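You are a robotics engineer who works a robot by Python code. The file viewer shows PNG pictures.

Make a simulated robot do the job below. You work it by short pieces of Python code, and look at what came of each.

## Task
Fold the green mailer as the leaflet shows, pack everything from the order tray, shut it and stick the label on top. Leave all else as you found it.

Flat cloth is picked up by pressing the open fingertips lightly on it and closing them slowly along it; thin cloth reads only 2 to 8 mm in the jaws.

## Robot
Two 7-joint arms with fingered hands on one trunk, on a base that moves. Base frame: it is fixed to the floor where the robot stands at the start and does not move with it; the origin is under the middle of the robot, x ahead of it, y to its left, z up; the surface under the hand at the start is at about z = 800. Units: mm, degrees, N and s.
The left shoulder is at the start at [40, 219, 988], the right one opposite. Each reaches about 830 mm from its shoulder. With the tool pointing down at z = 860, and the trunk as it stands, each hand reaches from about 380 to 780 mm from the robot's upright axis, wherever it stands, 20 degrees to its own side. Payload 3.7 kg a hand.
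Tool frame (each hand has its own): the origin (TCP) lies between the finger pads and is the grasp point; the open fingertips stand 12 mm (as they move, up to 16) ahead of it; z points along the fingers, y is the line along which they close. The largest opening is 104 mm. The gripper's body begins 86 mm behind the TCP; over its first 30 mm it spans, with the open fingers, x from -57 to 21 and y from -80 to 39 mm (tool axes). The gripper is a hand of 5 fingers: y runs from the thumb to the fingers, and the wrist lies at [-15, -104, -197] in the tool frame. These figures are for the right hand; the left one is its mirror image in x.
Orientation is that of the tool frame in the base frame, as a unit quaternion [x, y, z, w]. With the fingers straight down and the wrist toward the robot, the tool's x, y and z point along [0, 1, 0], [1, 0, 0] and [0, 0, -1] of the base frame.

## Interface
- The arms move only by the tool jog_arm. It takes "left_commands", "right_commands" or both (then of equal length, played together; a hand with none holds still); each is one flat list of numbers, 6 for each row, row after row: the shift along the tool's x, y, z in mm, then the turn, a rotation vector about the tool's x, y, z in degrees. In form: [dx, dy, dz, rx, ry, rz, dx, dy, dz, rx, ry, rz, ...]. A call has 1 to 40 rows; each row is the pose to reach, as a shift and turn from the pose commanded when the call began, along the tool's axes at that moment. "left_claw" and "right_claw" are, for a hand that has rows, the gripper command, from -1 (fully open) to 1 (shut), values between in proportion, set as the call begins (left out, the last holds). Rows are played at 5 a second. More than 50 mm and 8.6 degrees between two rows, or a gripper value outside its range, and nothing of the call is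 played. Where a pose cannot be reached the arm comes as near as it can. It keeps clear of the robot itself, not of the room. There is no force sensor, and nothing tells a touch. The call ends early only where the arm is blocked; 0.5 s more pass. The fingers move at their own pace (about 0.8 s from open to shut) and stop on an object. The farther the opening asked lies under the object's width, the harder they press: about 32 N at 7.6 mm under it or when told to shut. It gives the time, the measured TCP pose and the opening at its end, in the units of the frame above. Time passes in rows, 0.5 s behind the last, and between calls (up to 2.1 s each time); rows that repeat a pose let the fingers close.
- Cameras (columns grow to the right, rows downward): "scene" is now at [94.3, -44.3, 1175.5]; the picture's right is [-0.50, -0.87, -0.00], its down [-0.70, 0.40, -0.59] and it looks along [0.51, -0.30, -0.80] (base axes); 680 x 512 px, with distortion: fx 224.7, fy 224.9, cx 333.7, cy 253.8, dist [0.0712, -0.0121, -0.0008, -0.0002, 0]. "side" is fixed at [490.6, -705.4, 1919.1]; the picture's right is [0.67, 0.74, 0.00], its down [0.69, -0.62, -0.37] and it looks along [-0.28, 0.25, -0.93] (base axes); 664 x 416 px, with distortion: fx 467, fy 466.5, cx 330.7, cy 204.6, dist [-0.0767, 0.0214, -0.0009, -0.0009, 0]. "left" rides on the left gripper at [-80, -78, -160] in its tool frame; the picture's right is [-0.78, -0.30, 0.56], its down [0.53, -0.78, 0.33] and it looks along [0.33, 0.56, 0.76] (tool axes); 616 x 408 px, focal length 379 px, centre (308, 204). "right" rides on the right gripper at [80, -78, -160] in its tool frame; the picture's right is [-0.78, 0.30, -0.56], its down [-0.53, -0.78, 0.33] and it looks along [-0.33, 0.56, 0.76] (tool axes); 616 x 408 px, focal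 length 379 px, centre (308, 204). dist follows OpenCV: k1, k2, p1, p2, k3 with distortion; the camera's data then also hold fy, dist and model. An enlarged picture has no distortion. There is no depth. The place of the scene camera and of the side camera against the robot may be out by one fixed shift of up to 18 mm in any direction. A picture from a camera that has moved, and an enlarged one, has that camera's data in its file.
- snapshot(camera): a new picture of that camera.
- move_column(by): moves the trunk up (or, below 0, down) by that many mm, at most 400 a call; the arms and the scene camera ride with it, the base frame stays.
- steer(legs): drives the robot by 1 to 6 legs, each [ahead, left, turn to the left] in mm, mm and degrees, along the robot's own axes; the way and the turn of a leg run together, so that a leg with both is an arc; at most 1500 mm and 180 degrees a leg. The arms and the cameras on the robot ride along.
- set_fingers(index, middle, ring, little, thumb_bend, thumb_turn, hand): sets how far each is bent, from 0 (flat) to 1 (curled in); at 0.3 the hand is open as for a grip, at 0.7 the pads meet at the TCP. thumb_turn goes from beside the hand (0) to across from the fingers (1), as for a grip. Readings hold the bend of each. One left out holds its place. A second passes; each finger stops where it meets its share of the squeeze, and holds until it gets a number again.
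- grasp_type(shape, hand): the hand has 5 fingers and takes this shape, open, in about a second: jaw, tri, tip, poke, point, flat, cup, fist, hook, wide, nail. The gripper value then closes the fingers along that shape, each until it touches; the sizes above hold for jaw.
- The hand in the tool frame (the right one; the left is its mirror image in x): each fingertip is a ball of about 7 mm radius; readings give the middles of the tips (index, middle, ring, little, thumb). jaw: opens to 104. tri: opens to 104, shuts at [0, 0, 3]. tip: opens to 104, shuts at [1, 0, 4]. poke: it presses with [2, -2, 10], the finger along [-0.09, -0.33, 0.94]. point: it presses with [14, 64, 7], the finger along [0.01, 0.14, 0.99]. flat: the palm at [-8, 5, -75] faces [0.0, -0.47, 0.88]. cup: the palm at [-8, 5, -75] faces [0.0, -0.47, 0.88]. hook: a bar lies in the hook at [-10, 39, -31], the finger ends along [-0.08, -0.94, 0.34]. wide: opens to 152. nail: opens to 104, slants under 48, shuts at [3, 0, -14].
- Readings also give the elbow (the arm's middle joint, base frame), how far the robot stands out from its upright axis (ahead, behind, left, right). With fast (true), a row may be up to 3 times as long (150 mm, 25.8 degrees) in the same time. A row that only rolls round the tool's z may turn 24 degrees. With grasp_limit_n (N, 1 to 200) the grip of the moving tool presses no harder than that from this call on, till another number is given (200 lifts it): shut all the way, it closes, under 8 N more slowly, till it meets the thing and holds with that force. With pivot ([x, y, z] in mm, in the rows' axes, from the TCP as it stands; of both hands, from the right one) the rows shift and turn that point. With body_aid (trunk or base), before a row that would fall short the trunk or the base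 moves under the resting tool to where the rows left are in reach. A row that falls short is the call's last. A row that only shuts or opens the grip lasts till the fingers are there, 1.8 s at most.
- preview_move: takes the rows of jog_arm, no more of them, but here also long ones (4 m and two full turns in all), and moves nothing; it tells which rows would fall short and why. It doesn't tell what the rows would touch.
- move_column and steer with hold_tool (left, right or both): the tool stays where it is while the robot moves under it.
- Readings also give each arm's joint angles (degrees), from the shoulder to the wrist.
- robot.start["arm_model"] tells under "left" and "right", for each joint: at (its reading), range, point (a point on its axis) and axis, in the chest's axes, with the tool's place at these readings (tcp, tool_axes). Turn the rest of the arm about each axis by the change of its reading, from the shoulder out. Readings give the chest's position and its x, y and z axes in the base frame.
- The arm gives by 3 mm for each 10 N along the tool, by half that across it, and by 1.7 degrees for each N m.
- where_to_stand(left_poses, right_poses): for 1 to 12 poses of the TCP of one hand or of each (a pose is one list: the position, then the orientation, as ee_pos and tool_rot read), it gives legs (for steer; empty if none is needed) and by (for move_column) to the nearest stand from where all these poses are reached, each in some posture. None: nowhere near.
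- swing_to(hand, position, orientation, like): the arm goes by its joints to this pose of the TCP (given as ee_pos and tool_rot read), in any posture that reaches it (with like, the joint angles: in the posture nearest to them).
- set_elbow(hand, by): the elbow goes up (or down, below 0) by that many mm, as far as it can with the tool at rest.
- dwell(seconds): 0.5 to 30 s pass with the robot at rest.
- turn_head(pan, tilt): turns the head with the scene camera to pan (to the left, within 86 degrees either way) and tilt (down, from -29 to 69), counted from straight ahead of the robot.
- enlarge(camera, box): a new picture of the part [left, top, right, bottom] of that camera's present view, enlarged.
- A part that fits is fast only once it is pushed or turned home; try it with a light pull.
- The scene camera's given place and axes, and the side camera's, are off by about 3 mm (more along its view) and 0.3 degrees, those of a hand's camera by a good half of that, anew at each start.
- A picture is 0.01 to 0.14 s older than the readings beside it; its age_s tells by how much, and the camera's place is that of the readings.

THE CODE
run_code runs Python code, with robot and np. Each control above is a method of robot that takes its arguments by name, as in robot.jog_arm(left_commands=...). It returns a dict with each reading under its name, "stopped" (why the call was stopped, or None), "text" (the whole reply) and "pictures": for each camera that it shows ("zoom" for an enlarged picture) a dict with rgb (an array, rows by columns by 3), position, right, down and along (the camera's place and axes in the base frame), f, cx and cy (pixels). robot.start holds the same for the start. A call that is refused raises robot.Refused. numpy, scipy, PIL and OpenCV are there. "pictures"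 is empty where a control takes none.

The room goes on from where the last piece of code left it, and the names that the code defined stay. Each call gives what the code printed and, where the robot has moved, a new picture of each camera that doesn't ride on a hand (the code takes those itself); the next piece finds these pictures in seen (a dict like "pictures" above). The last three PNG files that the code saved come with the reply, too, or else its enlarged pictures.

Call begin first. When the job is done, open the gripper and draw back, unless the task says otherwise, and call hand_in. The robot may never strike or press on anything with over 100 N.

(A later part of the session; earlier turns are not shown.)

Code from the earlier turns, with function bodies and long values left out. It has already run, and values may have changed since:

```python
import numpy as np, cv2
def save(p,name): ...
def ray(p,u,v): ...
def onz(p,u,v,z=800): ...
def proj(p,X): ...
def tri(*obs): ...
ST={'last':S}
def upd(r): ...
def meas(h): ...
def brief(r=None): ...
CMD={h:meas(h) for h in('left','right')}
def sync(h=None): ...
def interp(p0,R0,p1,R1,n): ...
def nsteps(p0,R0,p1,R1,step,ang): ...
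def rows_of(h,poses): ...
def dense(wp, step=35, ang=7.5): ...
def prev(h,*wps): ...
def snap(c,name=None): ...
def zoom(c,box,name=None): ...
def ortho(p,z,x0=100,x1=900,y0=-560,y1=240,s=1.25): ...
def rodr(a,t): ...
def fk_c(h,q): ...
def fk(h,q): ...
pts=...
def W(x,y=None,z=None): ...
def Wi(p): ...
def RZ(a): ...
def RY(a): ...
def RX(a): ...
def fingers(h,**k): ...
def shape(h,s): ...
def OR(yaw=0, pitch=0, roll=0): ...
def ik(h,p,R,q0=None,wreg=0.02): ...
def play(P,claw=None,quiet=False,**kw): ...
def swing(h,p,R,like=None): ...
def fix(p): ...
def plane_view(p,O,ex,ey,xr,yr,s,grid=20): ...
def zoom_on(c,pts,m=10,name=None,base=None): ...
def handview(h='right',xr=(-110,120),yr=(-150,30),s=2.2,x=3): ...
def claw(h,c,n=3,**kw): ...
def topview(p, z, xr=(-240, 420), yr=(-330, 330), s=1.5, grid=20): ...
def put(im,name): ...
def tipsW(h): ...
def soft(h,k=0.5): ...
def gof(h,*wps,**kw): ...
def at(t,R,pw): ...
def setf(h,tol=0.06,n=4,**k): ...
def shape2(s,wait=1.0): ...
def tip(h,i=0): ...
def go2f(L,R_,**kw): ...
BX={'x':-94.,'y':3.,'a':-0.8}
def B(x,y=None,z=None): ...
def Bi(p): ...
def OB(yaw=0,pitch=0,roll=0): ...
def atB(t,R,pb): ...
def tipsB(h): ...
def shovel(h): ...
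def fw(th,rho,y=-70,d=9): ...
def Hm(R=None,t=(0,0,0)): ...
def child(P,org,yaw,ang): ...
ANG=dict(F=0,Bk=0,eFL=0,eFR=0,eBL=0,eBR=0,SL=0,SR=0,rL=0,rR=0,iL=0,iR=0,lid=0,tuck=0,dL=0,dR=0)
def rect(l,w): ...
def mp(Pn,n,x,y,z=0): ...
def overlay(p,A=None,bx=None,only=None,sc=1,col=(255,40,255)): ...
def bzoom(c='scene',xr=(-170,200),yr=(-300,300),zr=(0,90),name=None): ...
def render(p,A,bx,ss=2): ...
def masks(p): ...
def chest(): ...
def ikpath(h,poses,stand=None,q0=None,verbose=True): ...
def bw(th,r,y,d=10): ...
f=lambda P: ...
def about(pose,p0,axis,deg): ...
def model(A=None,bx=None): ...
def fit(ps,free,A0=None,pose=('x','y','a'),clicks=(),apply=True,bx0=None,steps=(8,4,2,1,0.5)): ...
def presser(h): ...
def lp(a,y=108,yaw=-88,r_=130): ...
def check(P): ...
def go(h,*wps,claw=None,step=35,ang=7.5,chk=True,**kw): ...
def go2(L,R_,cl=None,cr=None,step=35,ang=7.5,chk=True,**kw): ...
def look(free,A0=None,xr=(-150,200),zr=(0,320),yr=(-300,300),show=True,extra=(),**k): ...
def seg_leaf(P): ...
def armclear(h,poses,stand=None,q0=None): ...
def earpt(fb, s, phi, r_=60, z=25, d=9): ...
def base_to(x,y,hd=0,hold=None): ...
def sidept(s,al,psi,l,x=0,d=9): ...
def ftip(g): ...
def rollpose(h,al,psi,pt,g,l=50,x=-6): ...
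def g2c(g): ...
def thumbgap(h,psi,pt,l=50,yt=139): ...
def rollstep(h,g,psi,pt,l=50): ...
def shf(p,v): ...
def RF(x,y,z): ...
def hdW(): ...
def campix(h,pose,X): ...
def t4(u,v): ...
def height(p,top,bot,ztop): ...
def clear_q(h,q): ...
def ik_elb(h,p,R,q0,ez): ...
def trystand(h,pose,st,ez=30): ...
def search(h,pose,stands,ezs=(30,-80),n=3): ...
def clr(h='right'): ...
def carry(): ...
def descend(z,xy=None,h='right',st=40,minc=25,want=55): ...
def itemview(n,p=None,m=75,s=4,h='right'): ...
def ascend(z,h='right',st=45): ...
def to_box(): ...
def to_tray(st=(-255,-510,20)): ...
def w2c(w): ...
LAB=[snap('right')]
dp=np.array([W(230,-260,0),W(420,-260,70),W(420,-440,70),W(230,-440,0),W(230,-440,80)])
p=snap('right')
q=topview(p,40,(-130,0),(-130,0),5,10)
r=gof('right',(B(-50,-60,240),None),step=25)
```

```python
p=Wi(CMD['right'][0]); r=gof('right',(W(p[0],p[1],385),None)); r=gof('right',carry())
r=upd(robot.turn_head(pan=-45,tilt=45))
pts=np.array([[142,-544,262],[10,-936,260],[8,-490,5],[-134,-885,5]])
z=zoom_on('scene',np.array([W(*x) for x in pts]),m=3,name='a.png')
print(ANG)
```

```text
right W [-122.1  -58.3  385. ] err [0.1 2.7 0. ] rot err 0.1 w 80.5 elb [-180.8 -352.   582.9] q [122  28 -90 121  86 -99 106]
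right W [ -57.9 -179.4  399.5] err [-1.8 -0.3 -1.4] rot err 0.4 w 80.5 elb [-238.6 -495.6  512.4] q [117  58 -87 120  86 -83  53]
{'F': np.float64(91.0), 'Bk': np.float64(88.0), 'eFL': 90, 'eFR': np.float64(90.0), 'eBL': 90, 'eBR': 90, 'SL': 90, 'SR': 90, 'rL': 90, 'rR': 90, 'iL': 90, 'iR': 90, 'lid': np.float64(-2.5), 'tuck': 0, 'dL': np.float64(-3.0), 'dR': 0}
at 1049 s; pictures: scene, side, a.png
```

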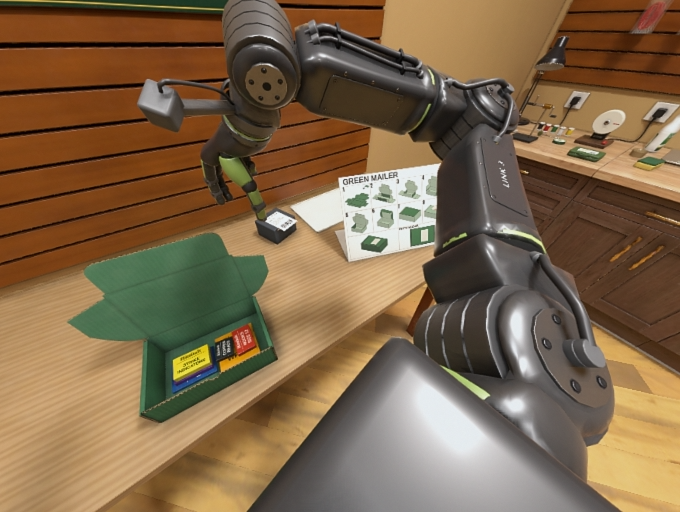

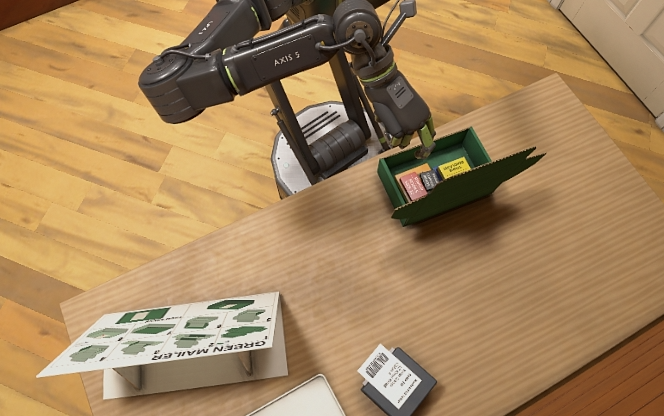

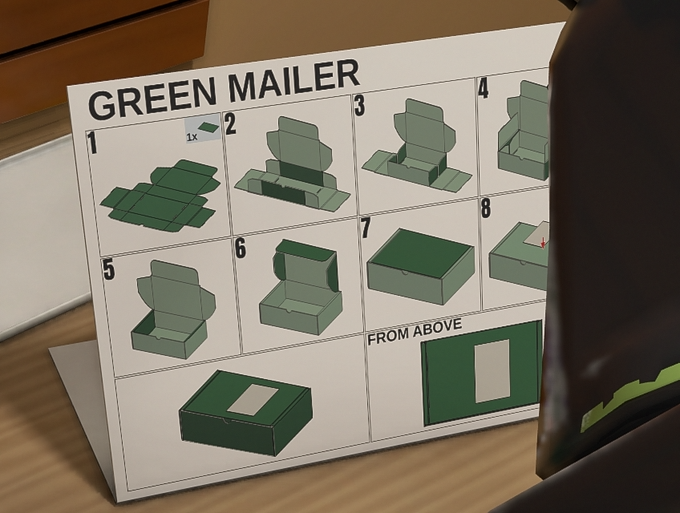

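```python
r=upd(robot.turn_head(pan=-2,tilt=40))
ps=look(['lid','tuck','dL','dR','F','Bk'],yr=(-200,200),xr=(-90,120))
Pn=model(); T=Pn['lid'][0]
im=plane_view(ps[0],T[:3,3]+1.5*T[:3,2],-T[:3,1],-T[:3,0],(-200,200),(-245,20),2.5,20); put(im,'c.png')
```

```text
fit {'x': -66.5, 'y': -6.5, 'a': -6.1} {'lid': -2.5, 'tuck': 1.5, 'dL': 0.5, 'dR': -1.5, 'F': 91.5, 'Bk': 88.0} cost 13439
at 1050 s; pictures: scene, side, a.png, b.png, c.png
```

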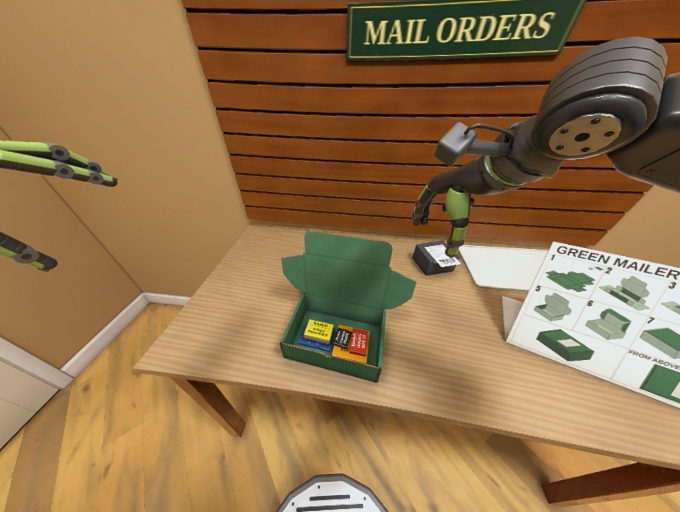

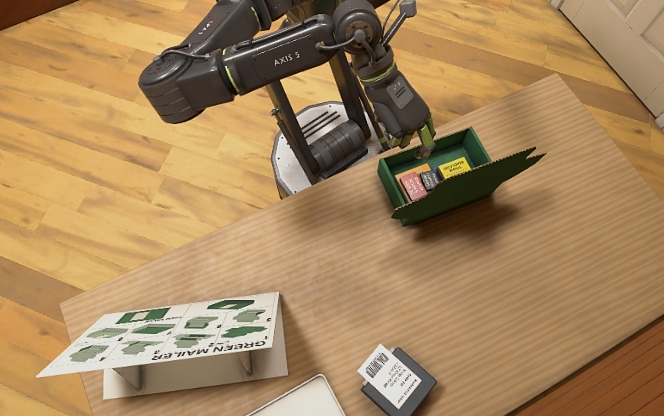

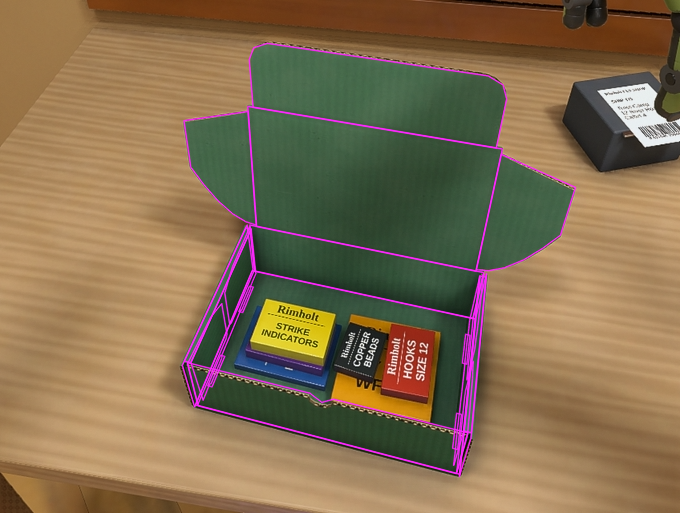

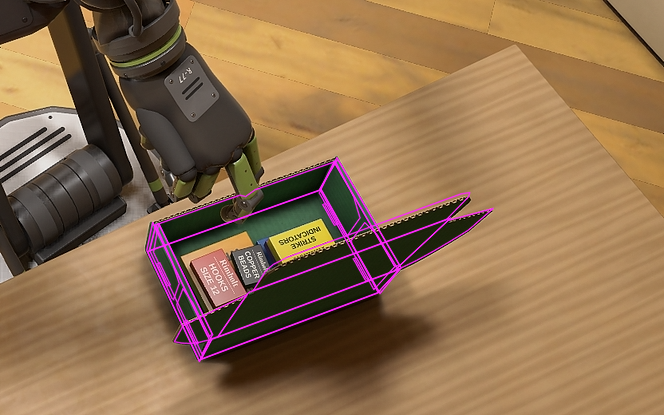

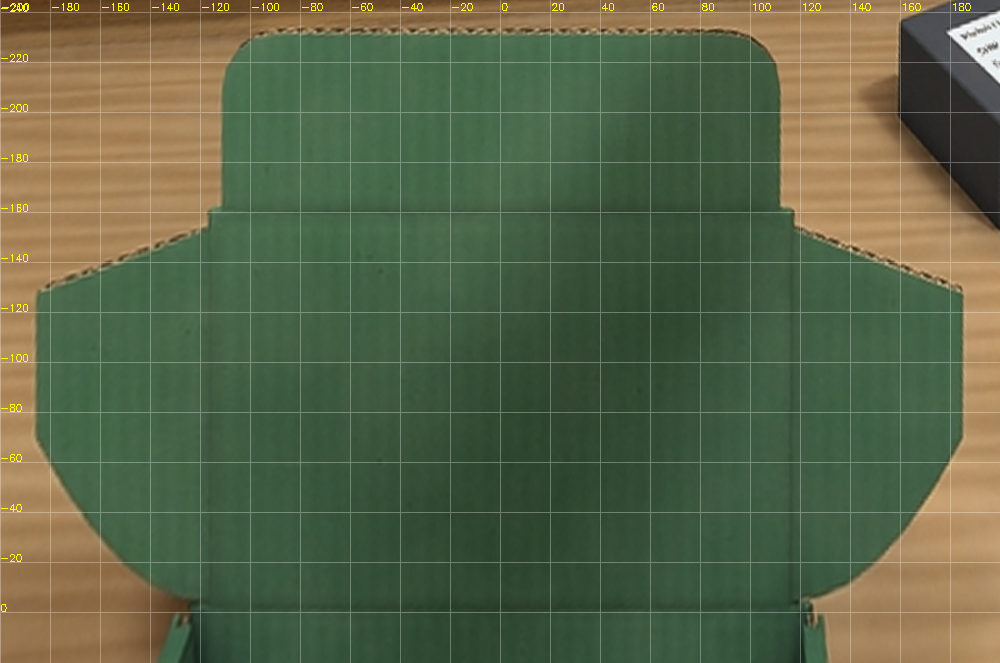

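```python
FLm=np.array([11,106,-19.]); PRm=np.array([-11,59,4.])
def Lbrace(x,y=12,z=214,yaw=-20,pitch=47): return atB(FLm,OB(yaw,pitch),(x,y,z))
def tuckpt(phi,d,C=(78,238),al=1.5,off=8.5):
    a=np.radians(al+phi); return np.array(C)+d*np.array([-np.sin(a),np.cos(a)])+off*np.array([np.cos(a),np.sin(a)])
def Rpush(x,z,y=8,pitch=10,yaw=0): return atB(PRm,OB(yaw,pitch),(x,y,z))
Rp=[Rpush(125,345,pitch=10),Rpush(120,300)]+[Rpush(*tuckpt(f,60),pitch=10+f/8) for f in (20,50,80,105)]
Lp=[Lbrace(-20),Lbrace(72)]
QL=np.array(ST['last']['left_joint angles']); QR=np.array(ST['last']['right_joint angles']); print(QL,QR)
for st in [(-560,0,-6,425),(-620,20,-6,425),(-620,20,-6,340),(-660,20,-6,380)]:
    print(st); ikpath('right',Rp,st,QR); ikpath('left',Lp,st,QL)
```

```text
[ 85.6 104.7 -52.2 129.6 112.8 -42.3   0.9] [116.7  58.4 -86.8 119.7  85.9 -83.   53.3]
(-560, 0, -6, 425)
right [107   7 -95  86  61 -80  83] e 0 0 elb [-244. -268.  519.] wr [-137.    5.  515.]
right [103   7 -98  89  56 -79  88] e 0 0 elb [-238. -270.  497.] wr [-142.    5.  470.]
right [105   8 -99 103  53 -86  99] e 0 0 elb [-241. -276.  503.] wr [-204.   12.  458.]
right [ 103    7 -101  110   48  -90  107] e 0 0 elb [-238. -270.  495.] wr [-242.   16.  429.]
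right [ 100    4 -106  114   40  -94  115] e 0 0 elb [-233. -259.  478.] wr [-267.   19.  388.]
right [  97    3 -111  114   34  -95  119] e 0 0 elb [-229. -249.  459.] wr [-276.   20.  350.]
left [-23   1 -15 127  15 -22 -20] e 0 0 elb [-602.  224.  125.] wr [-329.  132.  182.]
left [ -5  -1 -12 113  18 -26 -19] e 0 0 elb [-508.  209.  108.] wr [-238.  122.  182.]
(-620, 20, -6, 425)
right [105   5 -96  72  62 -73  73] e 0 0 elb [-300. -239.  509.] wr [-137.    5.  515.]
right [102   6 -99  75  58 -71  78] e 0 0 elb [-295. -244.  488.] wr [-142.    5.  470.]
right [ 103    9 -100   92   53  -78   90] e 0 0 elb [-300. -263.  495.] wr [-204.   12.  458.]
right [ 102   10 -102  100   46  -82   99] e 0 0 elb [-299. -266.  488.] wr [-242.   16.  429.]
right [  99    9 -106  105   38  -85  106] e 0 0 elb [-295. -262.  470.] wr [-267.   19.  388.]
right [  96    7 -110  105   31  -86  111] e 0 0 elb [-292. -255.  451.] wr [-276.   20.  350.]
left [-10   0 -16 118   9 -25 -12] e 0 0 elb [-594.  235.  110.] wr [-329.  132.  182.]
left [  7   0 -15 101  13 -24 -11] e 0 0 elb [-503.  226.  112.] wr [-238.  122.  182.]
(-620, 20, -6, 340)
right [114   3 -94  64  71 -76  65] e 0 0 elb [-313. -225.  467.] wr [-137.    5.  515.]
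right [110   4 -96  70  67 -74  71] e 0 0 elb [-307. -236.  449.] wr [-142.    5.  470.]
right [112   9 -96  88  63 -79  83] e 0 0 elb [-315. -260.  460.] wr [-204.   12.  458.]
right [112  10 -98  98  57 -82  93] e 0 0 elb [-316. -267.  458.] wr [-242.   16.  429.]
right [ 110   10 -102  105   50  -84  101] e 0 0 elb [-311. -266.  445.] wr [-267.   19.  388.]
right [ 107    9 -105  107   43  -85  107] e 0 0 elb [-305. -261.  429.] wr [-276.   20.  350.]
left [ 59  45 -93 130 152  66 -88] e 0 0 elb [-334.  423.  216.] wr [-329.  132.  182.]
left [ 64  41 -90 112 157  53 -85] e 0 0 elb [-311.  402.  230.] wr [-238.  122.  182.]
(-660, 20, -6, 380)
right [108  -2 -96  53  69 -70  60] e 0 0 elb [-341. -202.  479.] wr [-137.    5.  515.]
right [105   0 -98  59  65 -68  67] e 0 0 elb [-337. -214.  461.] wr [-142.    5.  470.]
right [107   6 -99  80  60 -73  81] e 0 0 elb [-343. -246.  473.] wr [-204.   12.  458.]
right [ 107    8 -101   90   53  -76   91] e 0 0 elb [-344. -256.  469.] wr [-242.   16.  429.]
right [ 104    8 -105   97   45  -79   99] e 0 0 elb [-340. -258.  454.] wr [-267.   19.  388.]
right [ 101    7 -108   98   37  -79  105] e 0 0 elb [-336. -254.  437.] wr [-276.   20.  350.]
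left [  3  10 -22 118  -2 -33  11] e 0 0 elb [-558.  276.   68.] wr [-329.  132.  182.]
left [ 19   9 -23  99   4 -29  11] e 0 0 elb [-477.  264.   88.] wr [-238.  122.  182.]
at 1050 s; pictures: none, as the robot has not moved
```

```python
base_to(-610,20,-6)
shape('left','flat'); upd(robot.dwell(seconds=1.0)); print(ST['last']['left_fingertips'])
PRm=presser('right'); FLm=tip('left',1)
print(Wi(meas('left')[0]))
swing('left',*Lbrace(-20,y=60,z=250,yaw=-20),like=[5,10,-25,112,10,-25,-5])
r=upd(robot.turn_head(pan=0,tilt=38))
```

```text
base W [-610.    22.8] -5.9 None []
[[-11.1, 92.9, -20.9], [11.4, 105.9, -18.9], [33.0, 97.4, -24.5], [54.6, 75.0, -36.5], [-40.5, 56.3, -47.0]]
[[5.9, 57.8, 2.9], [-10.7, 59.0, 3.7], [-27.6, 60.6, 0.7], [-46.6, 52.0, -17.0], [41.8, 57.2, -46.5]]
[-202.7  280.7  474.1]
left W [-138.1   69.2  158.6] None [-9.4, 13.4, -15.3, 126.2, 7.1, -29.0, 3.7] elb [-573.4  304.8  121.7]
at 1066 s; pictures: scene, side
```

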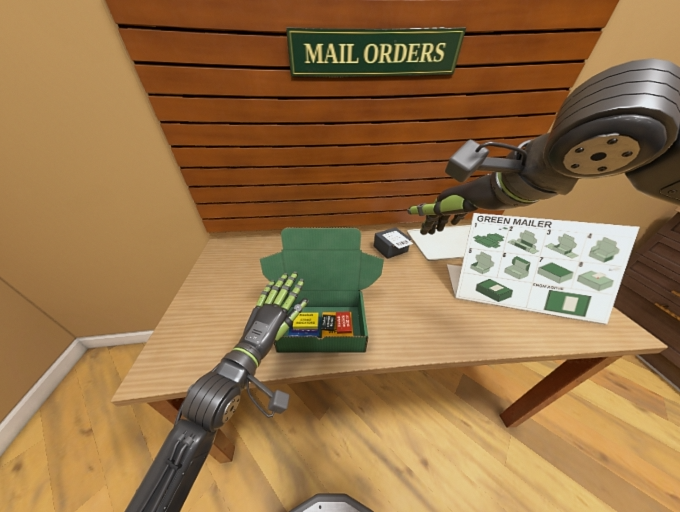

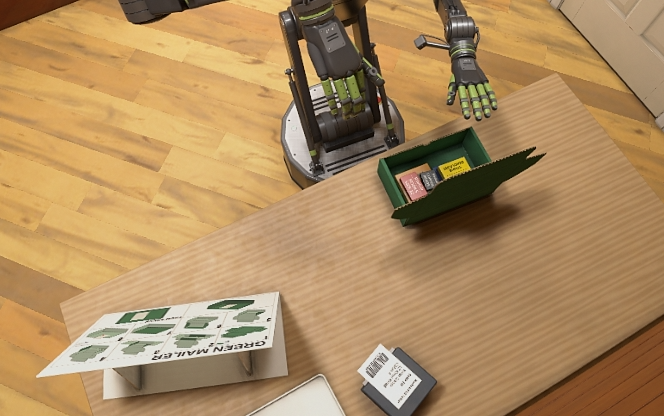

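```python
r=gof('left',Lbrace(30,y=25,z=216),Lbrace(73,y=12,z=214),step=15)
r=gof('right',Rpush(0,375,y=-20,pitch=12),Rpush(128,355,pitch=8),step=25)
r=gof('right',Rpush(124,301,pitch=6),step=12)
print(tipsB('left'));print(tipsB('right'))
bzoom('scene',xr=(-90,130),yr=(-200,200),zr=(0,330),name='a.png'); bzoom('side',xr=(-90,130),yr=(-200,200),zr=(0,330),name='b.png'); snap('left','c.png');
```

```text
left W [-49.8  14.5 125. ] err [0.3 1.4 1.3] rot err 0.2 w 0.0 elb [-492.1  251.9  119.1] q [  6   5 -19 103   5 -23   2]
right W [  2.4   4.4 348.4] err [-1.8 -0.4 -2.1] rot err 0.2 w 46.0 elb [-288.9 -243.8  517.3] q [106   5 -94  73  64 -76  72]
right W [  1.3   1.5 300.3] err [ 1.2 -3.7  1.8] rot err 0.3 w 46.0 elb [-285.8 -245.8  495.2] q [102   6 -97  74  62 -73  75]
[[ 56.4  -4.  206.6]
 [ 73.8  13.7 214.8]
 [ 71.8  37.3 212.4]
 [ 56.6  65.8 204.2]
 [  4.4 -18.1 198.4]]
[[124.3  21.1 303.7]
 [125.6   4.5 303. ]
 [126.9 -12.4 306.1]
 [116.4 -31.5 322.7]
 [118.3  56.8 352.9]]
at 1074 s; pictures: scene, side, a.png, b.png, c.png
```

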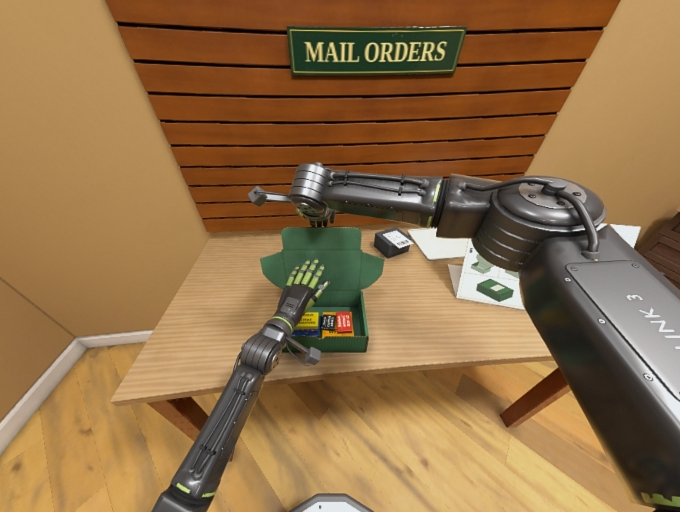

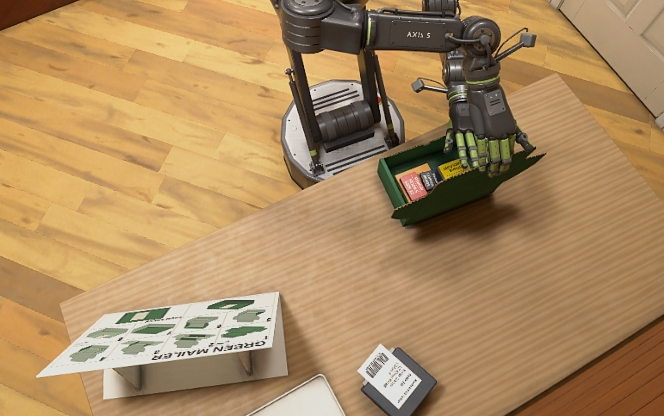

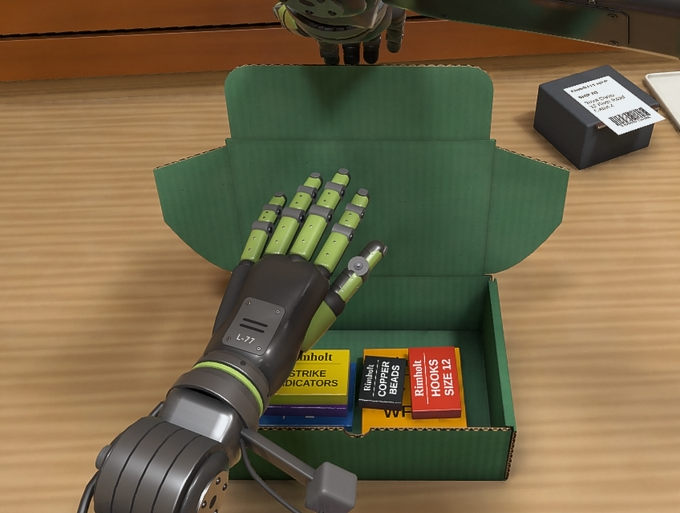

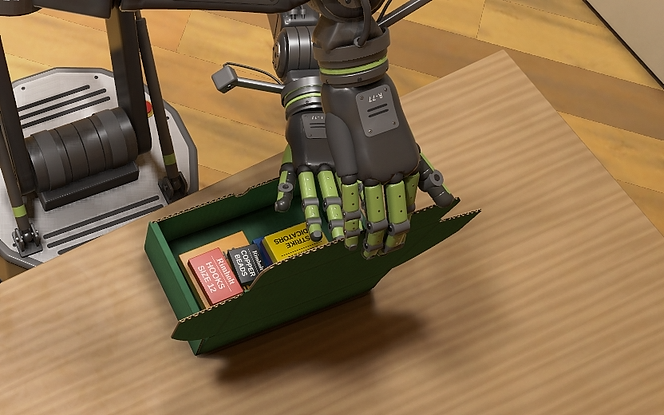

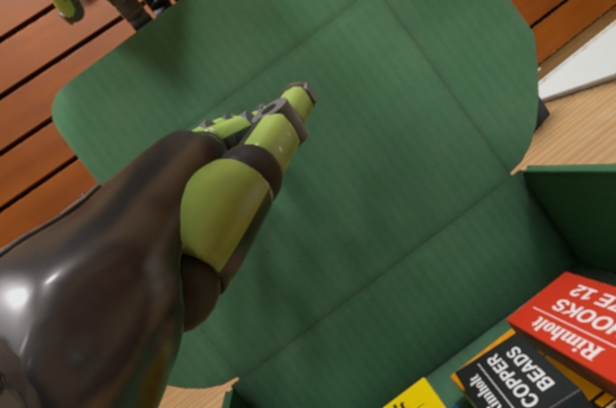

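```python
r=gof('left',Lbrace(74,y=10,z=219),step=10,quiet=True)
r=gof('right',Rpush(114,301,y=16,pitch=6),step=8,quiet=True)
wp=[Rpush(*tuckpt(f,d),y=16,pitch=6+f/8) for f,d in [(0,61),(12,60),(24,59),(36,58)]]
r=go('right',*wp,step=5)
print(tipsB('left')[1:3]);print(tipsB('right')[:3])
ps=look(['lid','tuck'],A0={'lid':4,'tuck':30},xr=(-90,130),yr=(-200,200),zr=(0,330))
```

```text
right W [-70.5  21.3 282.9] err [2.3 0.2 0.8] rot err 0.2 w 45.6 elb [-288.4 -260.7  498.9] q [ 104    8 -100   95   55  -80   93]
[[ 72.2   9.7 218.8]
 [ 71.   33.4 217.6]]
[[ 49.6  34.  290.6]
 [ 50.7  15.2 289.8]
 [ 50.1   0.1 292.6]]
fit {'x': -52.0, 'y': -11.0, 'a': -4.6} {'lid': 9.0, 'tuck': 33.0} cost 16034
at 1080 s; pictures: scene, side, a.png, b.png
```

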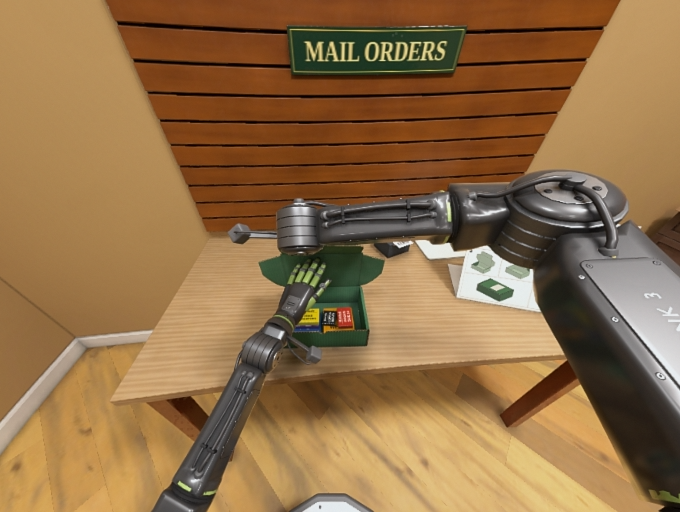

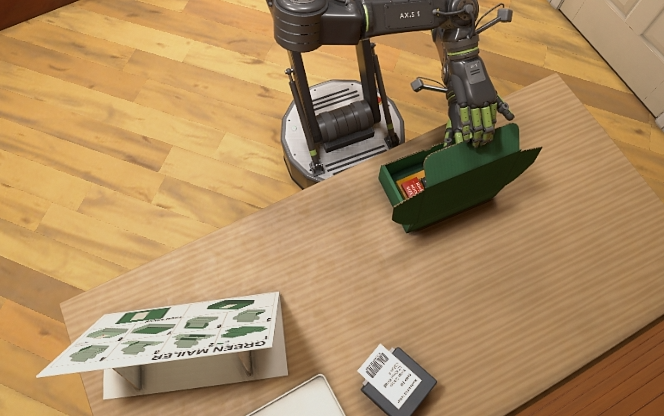

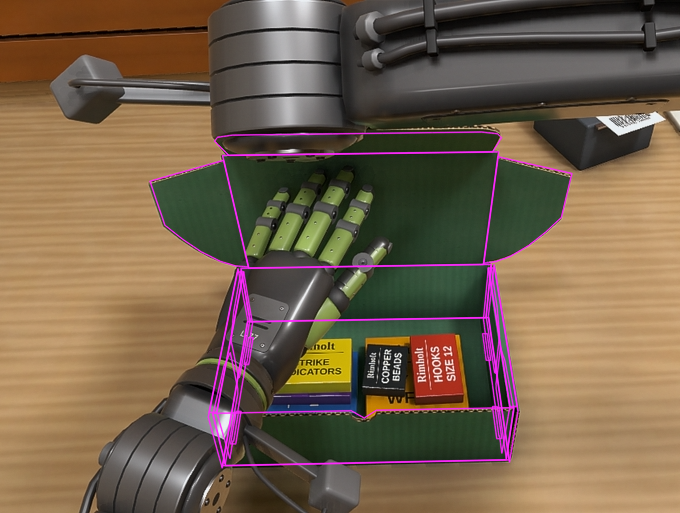

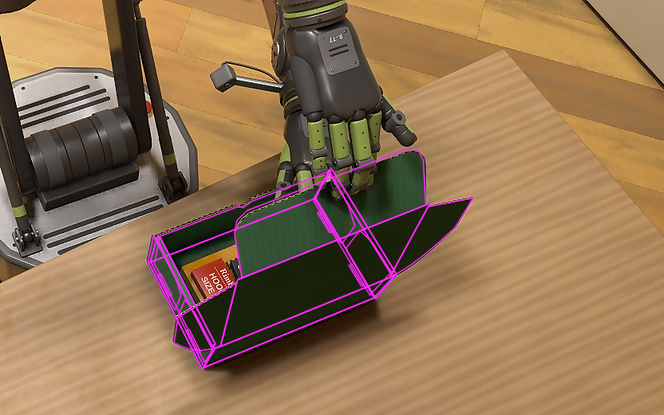

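```python
def crease():
    Pn=model(); c=Bi(mp(Pn,'tuck',0,0,0)); return (c[0],c[2]), ANG['Bk']+ANG['lid']-90
C,al=crease(); print(C,al,tipsB('right')[1],tipsB('left')[1])
t=tipsB('right')[1]; dd=np.array([t[0]-C[0],t[2]-C[1]]); print('d',np.hypot(*dd),'ang',np.degrees(np.arctan2(-dd[0],dd[1]))-al)
yy=t[1]
wp=[Rpush(*tuckpt(f,d,C,al),y=yy,pitch=6+f/8,yaw=-1.5) for f,d in [(42,56),(54,55),(66,54),(78,53)]]
r=go('right',*wp,step=5)
print(tipsB('left')[1:3]);print(tipsB('right')[:3])
ps=look(['lid','tuck'],A0={'tuck':72},xr=(-90,130),yr=(-200,200),zr=(0,330))
```

```text
(np.float64(64.36238488972799), np.float64(237.76701803196917)) 7.0 [ 36.3  17.2 289.8] [ 57.6  11.2 218.8]
d 59.14140945557899 ang 21.35342945412353
right W [-93.7  19.6 241.5] err [ 1.  -2.3  3.1] rot err 0.5 w 45.5 elb [-281.9 -258.8  480.8] q [ 100    8 -106  103   43  -84  105]
[[ 58.8  10.9 219.5]
 [ 58.5  34.2 216.7]]
[[ 11.7  32.3 254.8]
 [ 13.   15.9 253.9]
 [ 13.6  -1.9 258.2]]
fit {'x': -51.0, 'y': -11.0, 'a': -4.6} {'lid': 9.5, 'tuck': 76.5} cost 18112
at 1083 s; pictures: scene, side, a.png, b.png
```

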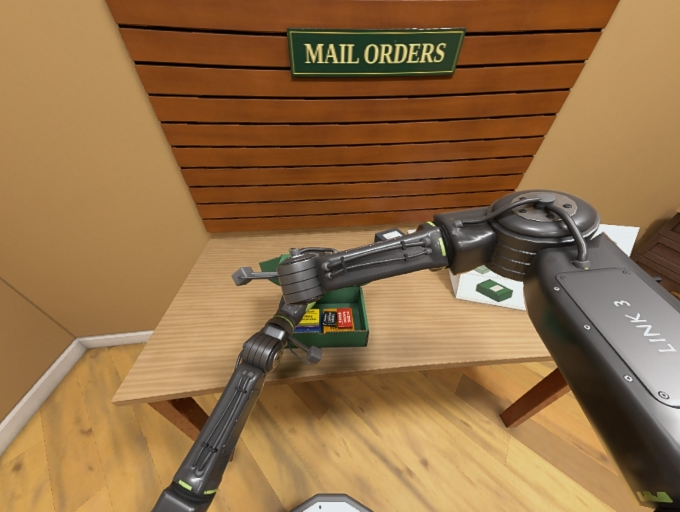

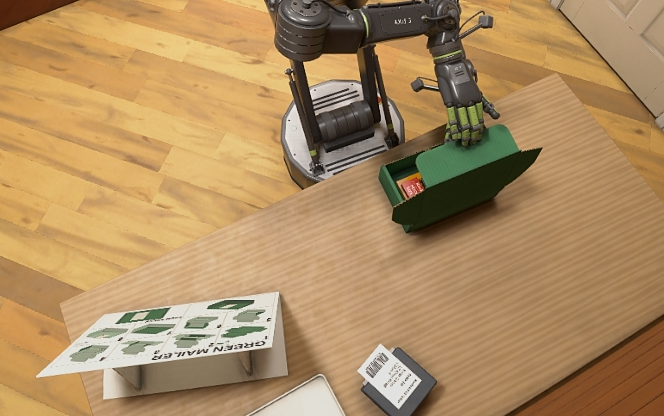

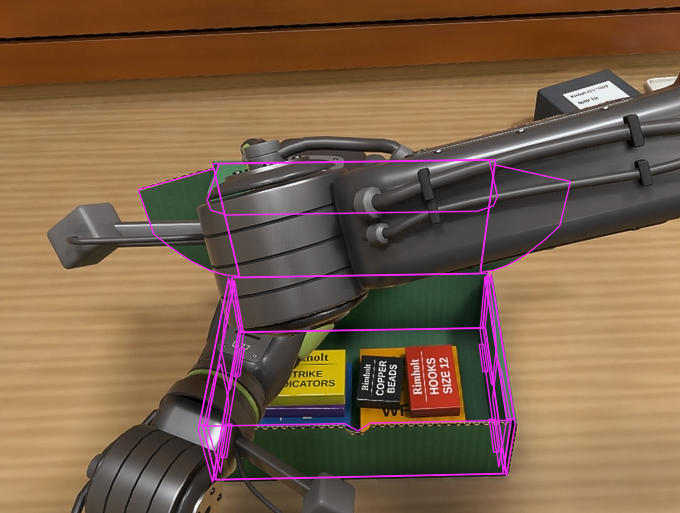

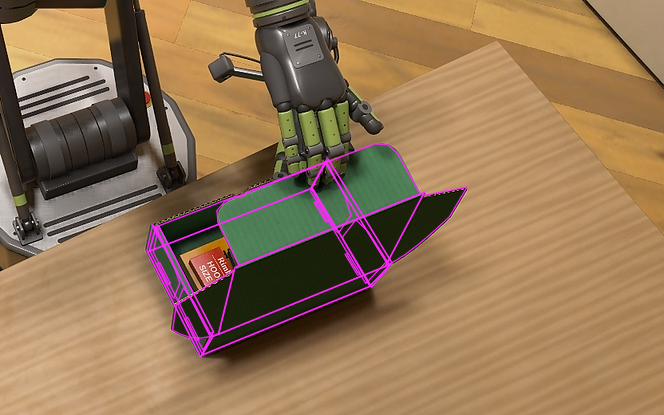

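```python
tl=tipsB('left')[1]
r=go('left',Lbrace(tl[0]+1.5,y=tl[1],z=211,yaw=-21.5,pitch=50),step=4)
C,al=crease()
wp=[Rpush(*tuckpt(f,d,C,al),y=yy,pitch=6+f/8,yaw=-1.5) for f,d in [(86,53),(94,53),(102,53)]]
r=go('right',*wp,step=4)
print(tipsB('left')[1:3]);print(tipsB('right')[:3])
ps=look(['lid','tuck'],A0={'tuck':98},xr=(-90,130),yr=(-200,200),zr=(0,330)); import shutil; shutil.copy('b.png','c.png')
wp=[Rpush(*tuckpt(f,d,C,al),y=yy,pitch=6+f/8,yaw=-1.5) for f,d in [(90,55),(78,57),(66,58),(54,60),(45,66)]]
r=gof('right',*wp,step=6)
r=gof('right',Rpush(30,345,y=-30,pitch=15),Rpush(0,370,y=-170,pitch=20),step=25)
ps=look(['lid','tuck'],A0={'tuck':70,'lid':4},xr=(-90,130),yr=(-200,200),zr=(0,330))
```

```text
left W [-44.5  10.  117.7] err [-0.3  1.6 -0. ] rot err 0.4 w 0.0 elb [-494.1  251.3  121.2] q [  6   5 -20  99   5 -16   2]
right W [-95.6  21.3 212.3] err [-0.5 -0.7 -0.2] rot err 0.5 w 46.2 elb [-281.7 -251.4  466. ] q [  97    6 -110  104   36  -84  110]
[[ 59.5   9.5 209.5]
 [ 59.   35.3 209.1]]
[[  7.5  33.2 229.1]
 [  9.   17.8 228. ]
 [  9.6  -0.3 232.2]]
fit {'x': -51.0, 'y': -11.0, 'a': -4.6} {'lid': 9.5, 'tuck': 102.0} cost 16586
right W [-91.2  22.4 276.3] err [-0.3  0.7  0.1] rot err 0.1 w 46.4 elb [-289.1 -262.2  498.2] q [ 103    9 -101  100   52  -82   98]
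right W [-121.3 -163.4  350.8] err [-1.   1.9 -2.5] rot err 0.2 w 46.0 elb [-396.4 -437.3  516.6] q [ 113   46 -100  126   49  -77   86]
fit {'x': -49.5, 'y': -11.0, 'a': -4.85} {'lid': 4.0, 'tuck': 48.0} cost 13443
at 1093 s; pictures: scene, side, c.png, a.png, b.png
```

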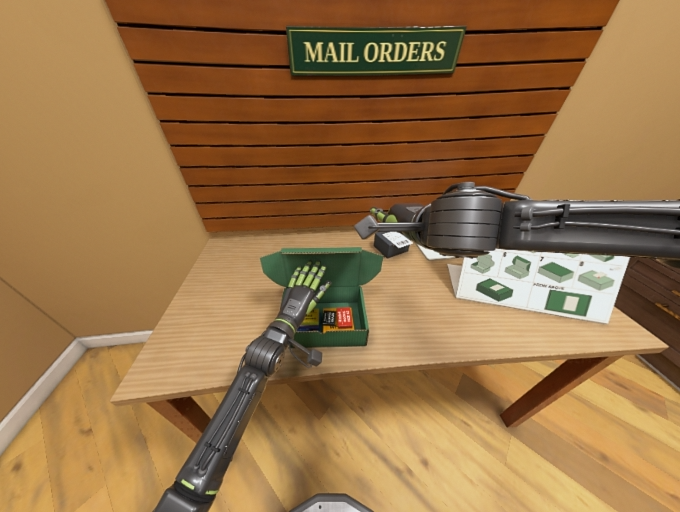

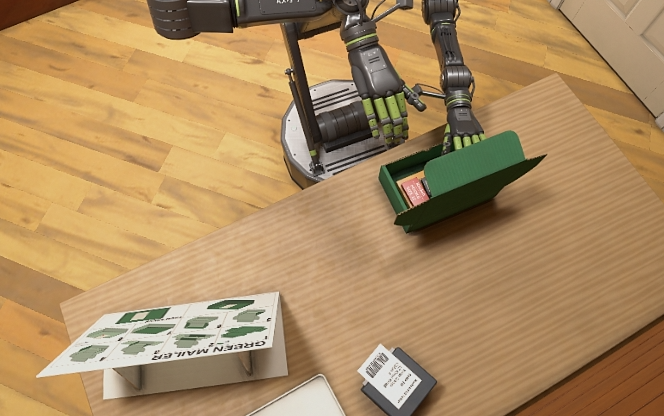

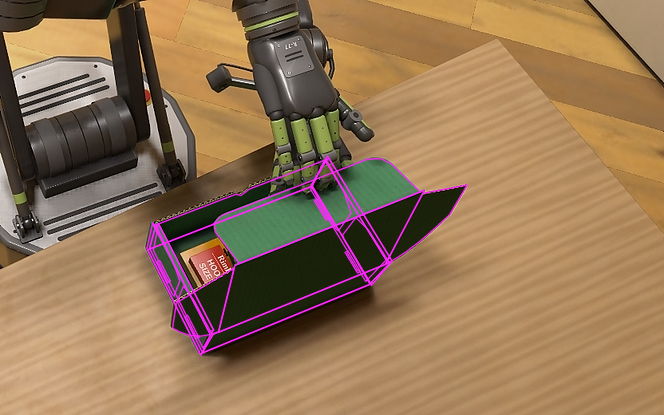

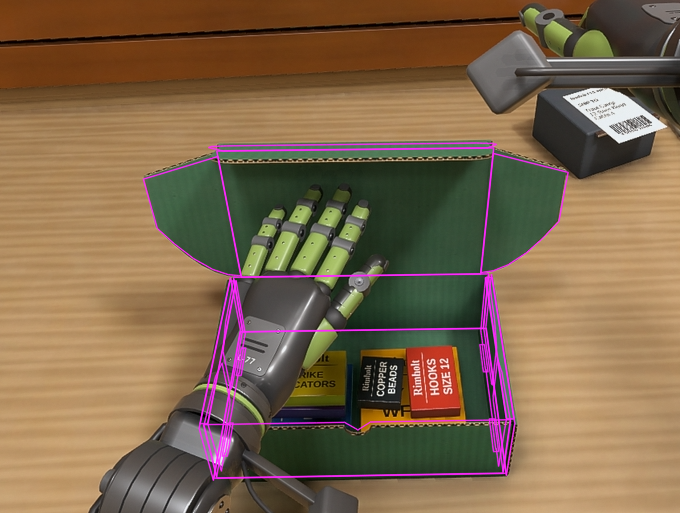

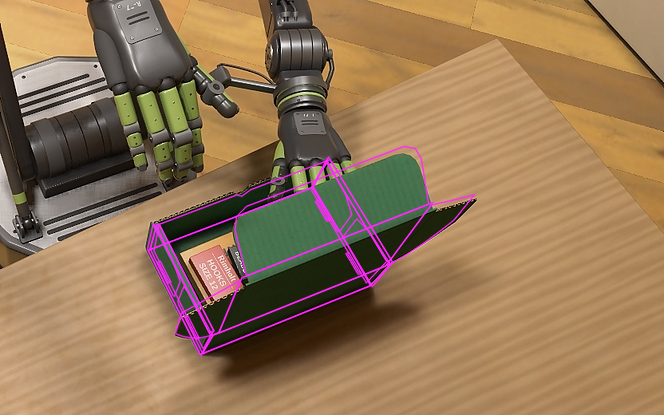

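```python
ANG['tuck']=60
r=gof('left',Lbrace(0,y=30,z=205,yaw=-22,pitch=48),Lbrace(-50,y=80,z=215,yaw=-30,pitch=40),step=20)
PLm=presser('left')
shape('right','poke'); upd(robot.dwell(seconds=1.5)); print(ST['last']['right_fingertips'],ST['last']['right_bend']); PKr=tip('right',0)
def Lhold(z,x=0,y=53,yaw=-55,pitch=14): return atB(PLm,OB(yaw,pitch),(x,y,z))
def flappt(s,phi,d,r_,al=None,off=8.5):
    # s=+1 left, -1 right; returns B point of a ball touching the flap's outer face
    al=np.radians(ANG['Bk']+ANG['lid']-90 if al is None else al); e=np.array([-np.sin(al),0,np.cos(al)]); n=np.array([-np.cos(al),0,-np.sin(al)]); o=np.array([0,s,0.])
    H=np.array([81+78.5*np.cos(np.radians(ANG['Bk'])),0,80.]); f=np.radians(phi)
    return H+r_*e+117.3*o+d*(np.cos(f)*o+np.sin(f)*n)+off*(np.sin(f)*o-np.cos(f)*n)
def Rpoke(pb,yaw=0,pitch=0,roll=65): return atB(PKr,OB(yaw,pitch,roll),pb)
ikpath('right',[Rpoke((110,-260,200))]+[Rpoke(flappt(-1,f,55,72)) for f in (-10,30,60,100)],None,ST['last']['right_joint angles'])
ikpath('left',[Lhold(140),Lhold(40)],None,ST['last']['left_joint angles'])
ps=look(['lid','tuck'],xr=(-90,130),yr=(-200,200),zr=(0,330))
```

```text
left W [-154.8  103.2  132.1] err [ 0.8  0.2 -0.4] rot err 0.6 w 0.0 elb [-550.1  404.8  162.1] q [ -8  34 -17 126  23 -28   8]
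[[-5.9, 58.5, 2.6], [11.1, 59.1, 3.5], [27.0, 59.0, -0.6], [47.1, 56.1, -18.2], [-42.1, 56.8, -47.6]]
[[3.3, 0.4, 3.2], [-9.6, -4.6, -46.6], [-25.6, -6.7, -54.7], [-37.4, -9.5, -62.1], [5.5, -3.5, -40.7]] [0.71, 0.93, 0.95, 0.96, 1.0, 1.0]
right [  84   34 -128   35   29   52  145] e 0 0 elb [-341. -391.  389.] wr [ -82. -459.  268.]
right [  81   32 -123   48   32   37  135] e 0 0 elb [-336. -380.  373.] wr [ -85. -369.  221.]
right [  81   40 -120   64   33   29  129] e 0 0 elb [-363. -415.  381.] wr [-123. -365.  219.]
right [  80   43 -116   73   34   23  124] e 0 0 elb [-376. -428.  379.] wr [-145. -346.  218.]
right [  77   43 -111   78   35   16  119] e 0 0 elb [-377. -426.  368.] wr [-154. -309.  218.]
left [ 30  31 -27 100  63 -65 -24] e 0 0 elb [-377.  376.  199.] wr [-146.  223.  295.]
left [ 24  28 -29  89  63 -54 -37] e 0 0 elb [-403.  362.  175.] wr [-146.  223.  195.]
fit {'x': -51.0, 'y': -10.5, 'a': -4.6} {'lid': 0.5, 'tuck': 68.0} cost 11527
at 1102 s; pictures: scene, side, a.png, b.png
```

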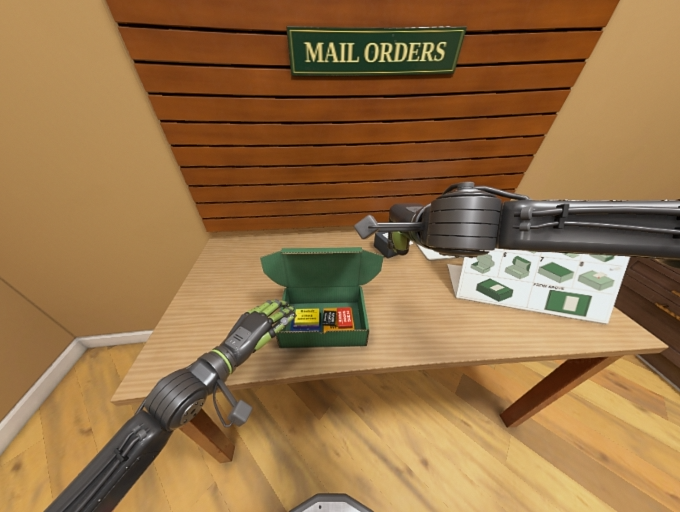

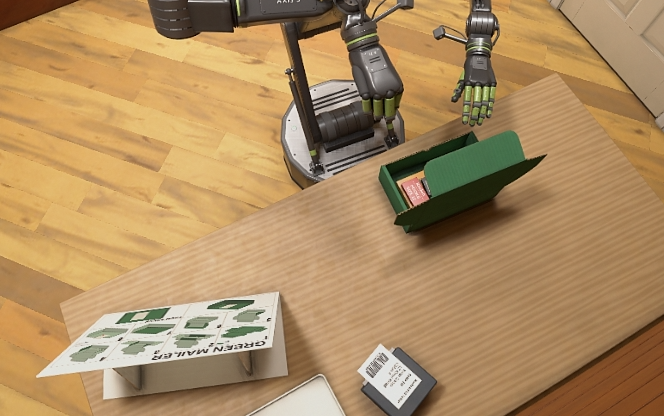

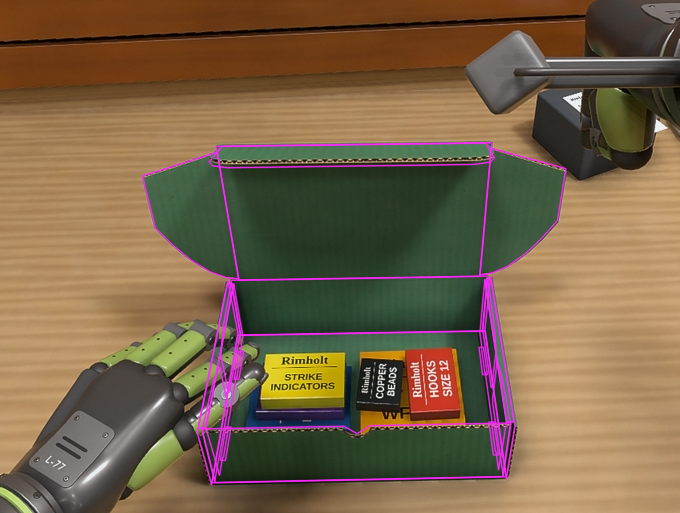

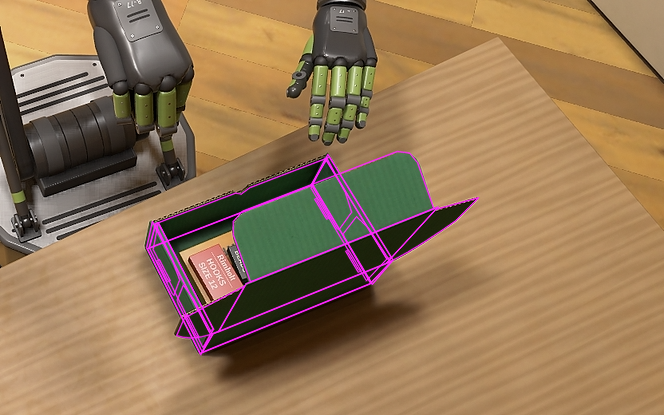

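```python
r=gof('left',Lhold(160,x=-20,y=70),Lhold(110),Lhold(56),step=20)
r=go('left',Lhold(45),step=4); print(tipsB('left')[:3])
r=go('left',Lhold(38),step=3); print(tipsB('left')[:3])
def Rpoke(pb,yaw=0,pitch=12,roll=58): return atB(PKr,OB(yaw,pitch,roll),pb)
r=gof('right',Rpoke((40,-260,290),roll=25),Rpoke((105,-225,200),roll=50),Rpoke(flappt(-1,-12,58,72)),step=20)
print(tipsB('right')[[0,1,4]])
bzoom('scene',xr=(-90,130),yr=(-260,200),zr=(0,330),name='a.png'); bzoom('side',xr=(-90,130),yr=(-260,200),zr=(0,330),name='b.png'); snap('left','c.png');
```

```text
left W [-84.7  88.2  44. ] err [ 1.   1.3 -1.1] rot err 0.2 w 45.6 elb [-380.7  401.9  218.4] q [ 32  38 -45  91  70 -44 -28]
left W [-84.5  85.3  38.1] err [ 1.3 -1.6  4. ] rot err 0.7 w 45.6 elb [-384.9  403.3  216.4] q [ 32  38 -45  90  70 -42 -30]
[[-13.2  42.5  50.5]
 [  1.8  50.9  49.5]
 [ 13.6  61.6  53.7]]
left W [-84.5  84.5  35.8] err [ 1.3 -2.4  8.7] rot err 2.0 w 45.6 elb [-384.   401.2  214.6] q [ 31  38 -45  90  71 -41 -31]
[[-13.2  41.9  49.3]
 [  1.2  50.6  48.5]
 [ 13.5  61.1  52.8]]
right W [  38.3 -196.5  150.6] err [-1.1 -1.5  0.3] rot err 0.1 w 0.0 elb [-393.6 -410.   296.6] q [ 57  39 -70  66 122 -16   7]
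[[ 105.  -173.9  151.8]
 [  89.8 -221.1  166.2]
 [  92.1 -208.4  176. ]]
at 1111 s; pictures: scene, side, a.png, b.png, c.png
```

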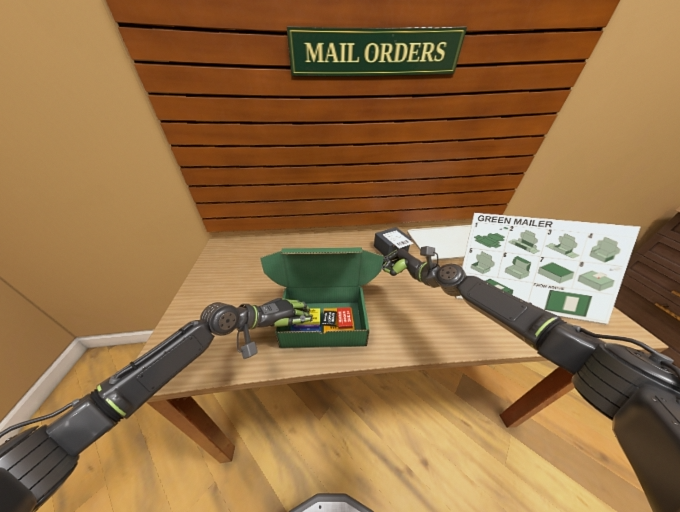

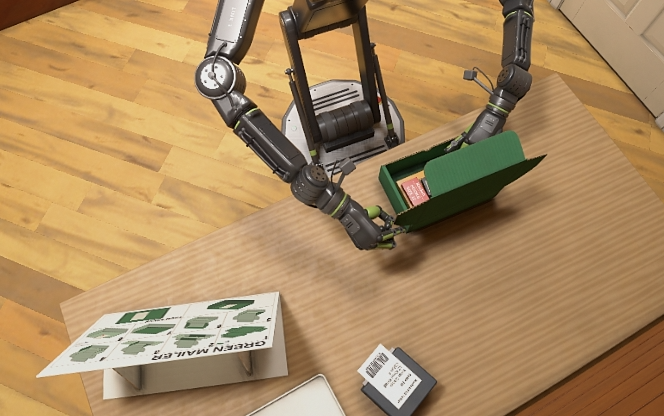

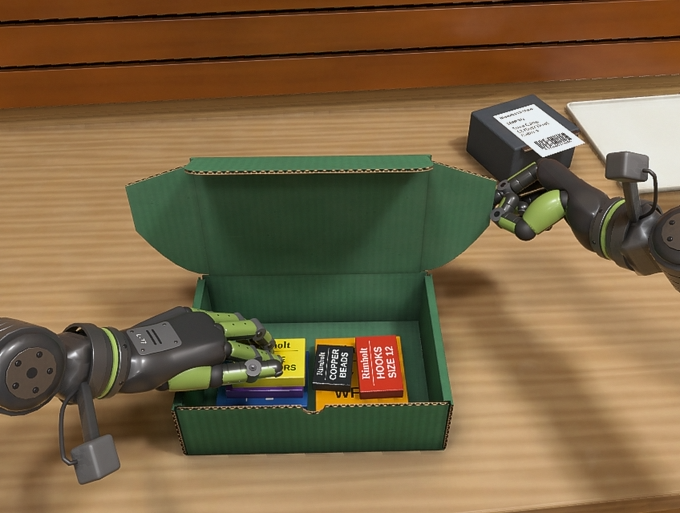

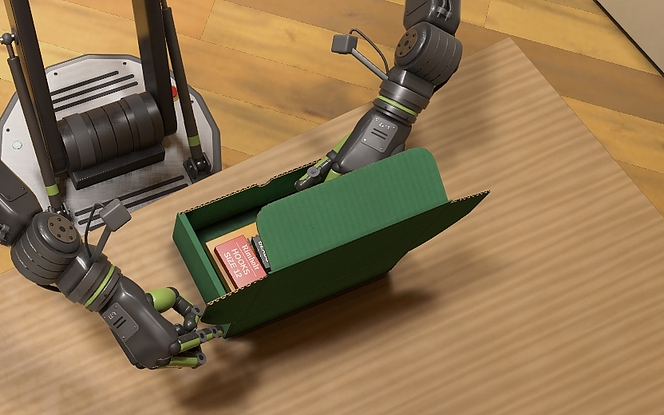

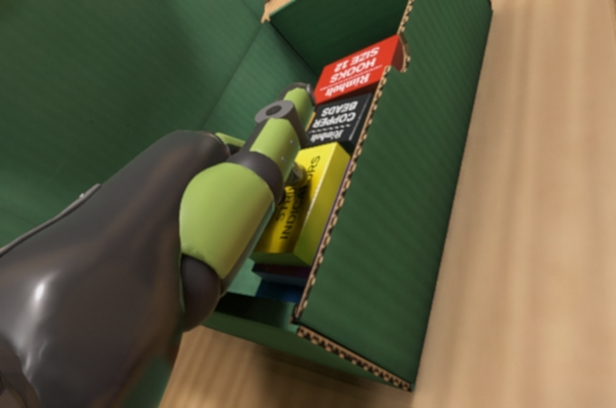

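```python
al0=ANG['Bk']+ANG['lid']-90
wp=[Rpoke(flappt(-1,f,d,72,al=al0+a_)) for f,d,a_ in [(0,58,0),(12,56,3),(24,54,5),(36,52,5),(50,50,4)]]
r=go('right',*wp,step=5); print(tipsB('right')[0])
ps=look(['lid','dR'],A0={'dR':45,'lid':6},xr=(-90,130),yr=(-200,200),zr=(0,300))
```

```text
right W [ -16.6 -177.3  151. ] err [ 0.7 -3.3  1.7] rot err 0.1 w 0.0 elb [-411.8 -450.   340.9] q [ 67  49 -94  84 118   2  23]
[  50.9 -159.5  151.1]
fit {'x': -52.0, 'y': -11.0, 'a': -4.1} {'lid': 13.0, 'dR': 35.0} cost 10065
at 1115 s; pictures: scene, side, a.png, b.png
```

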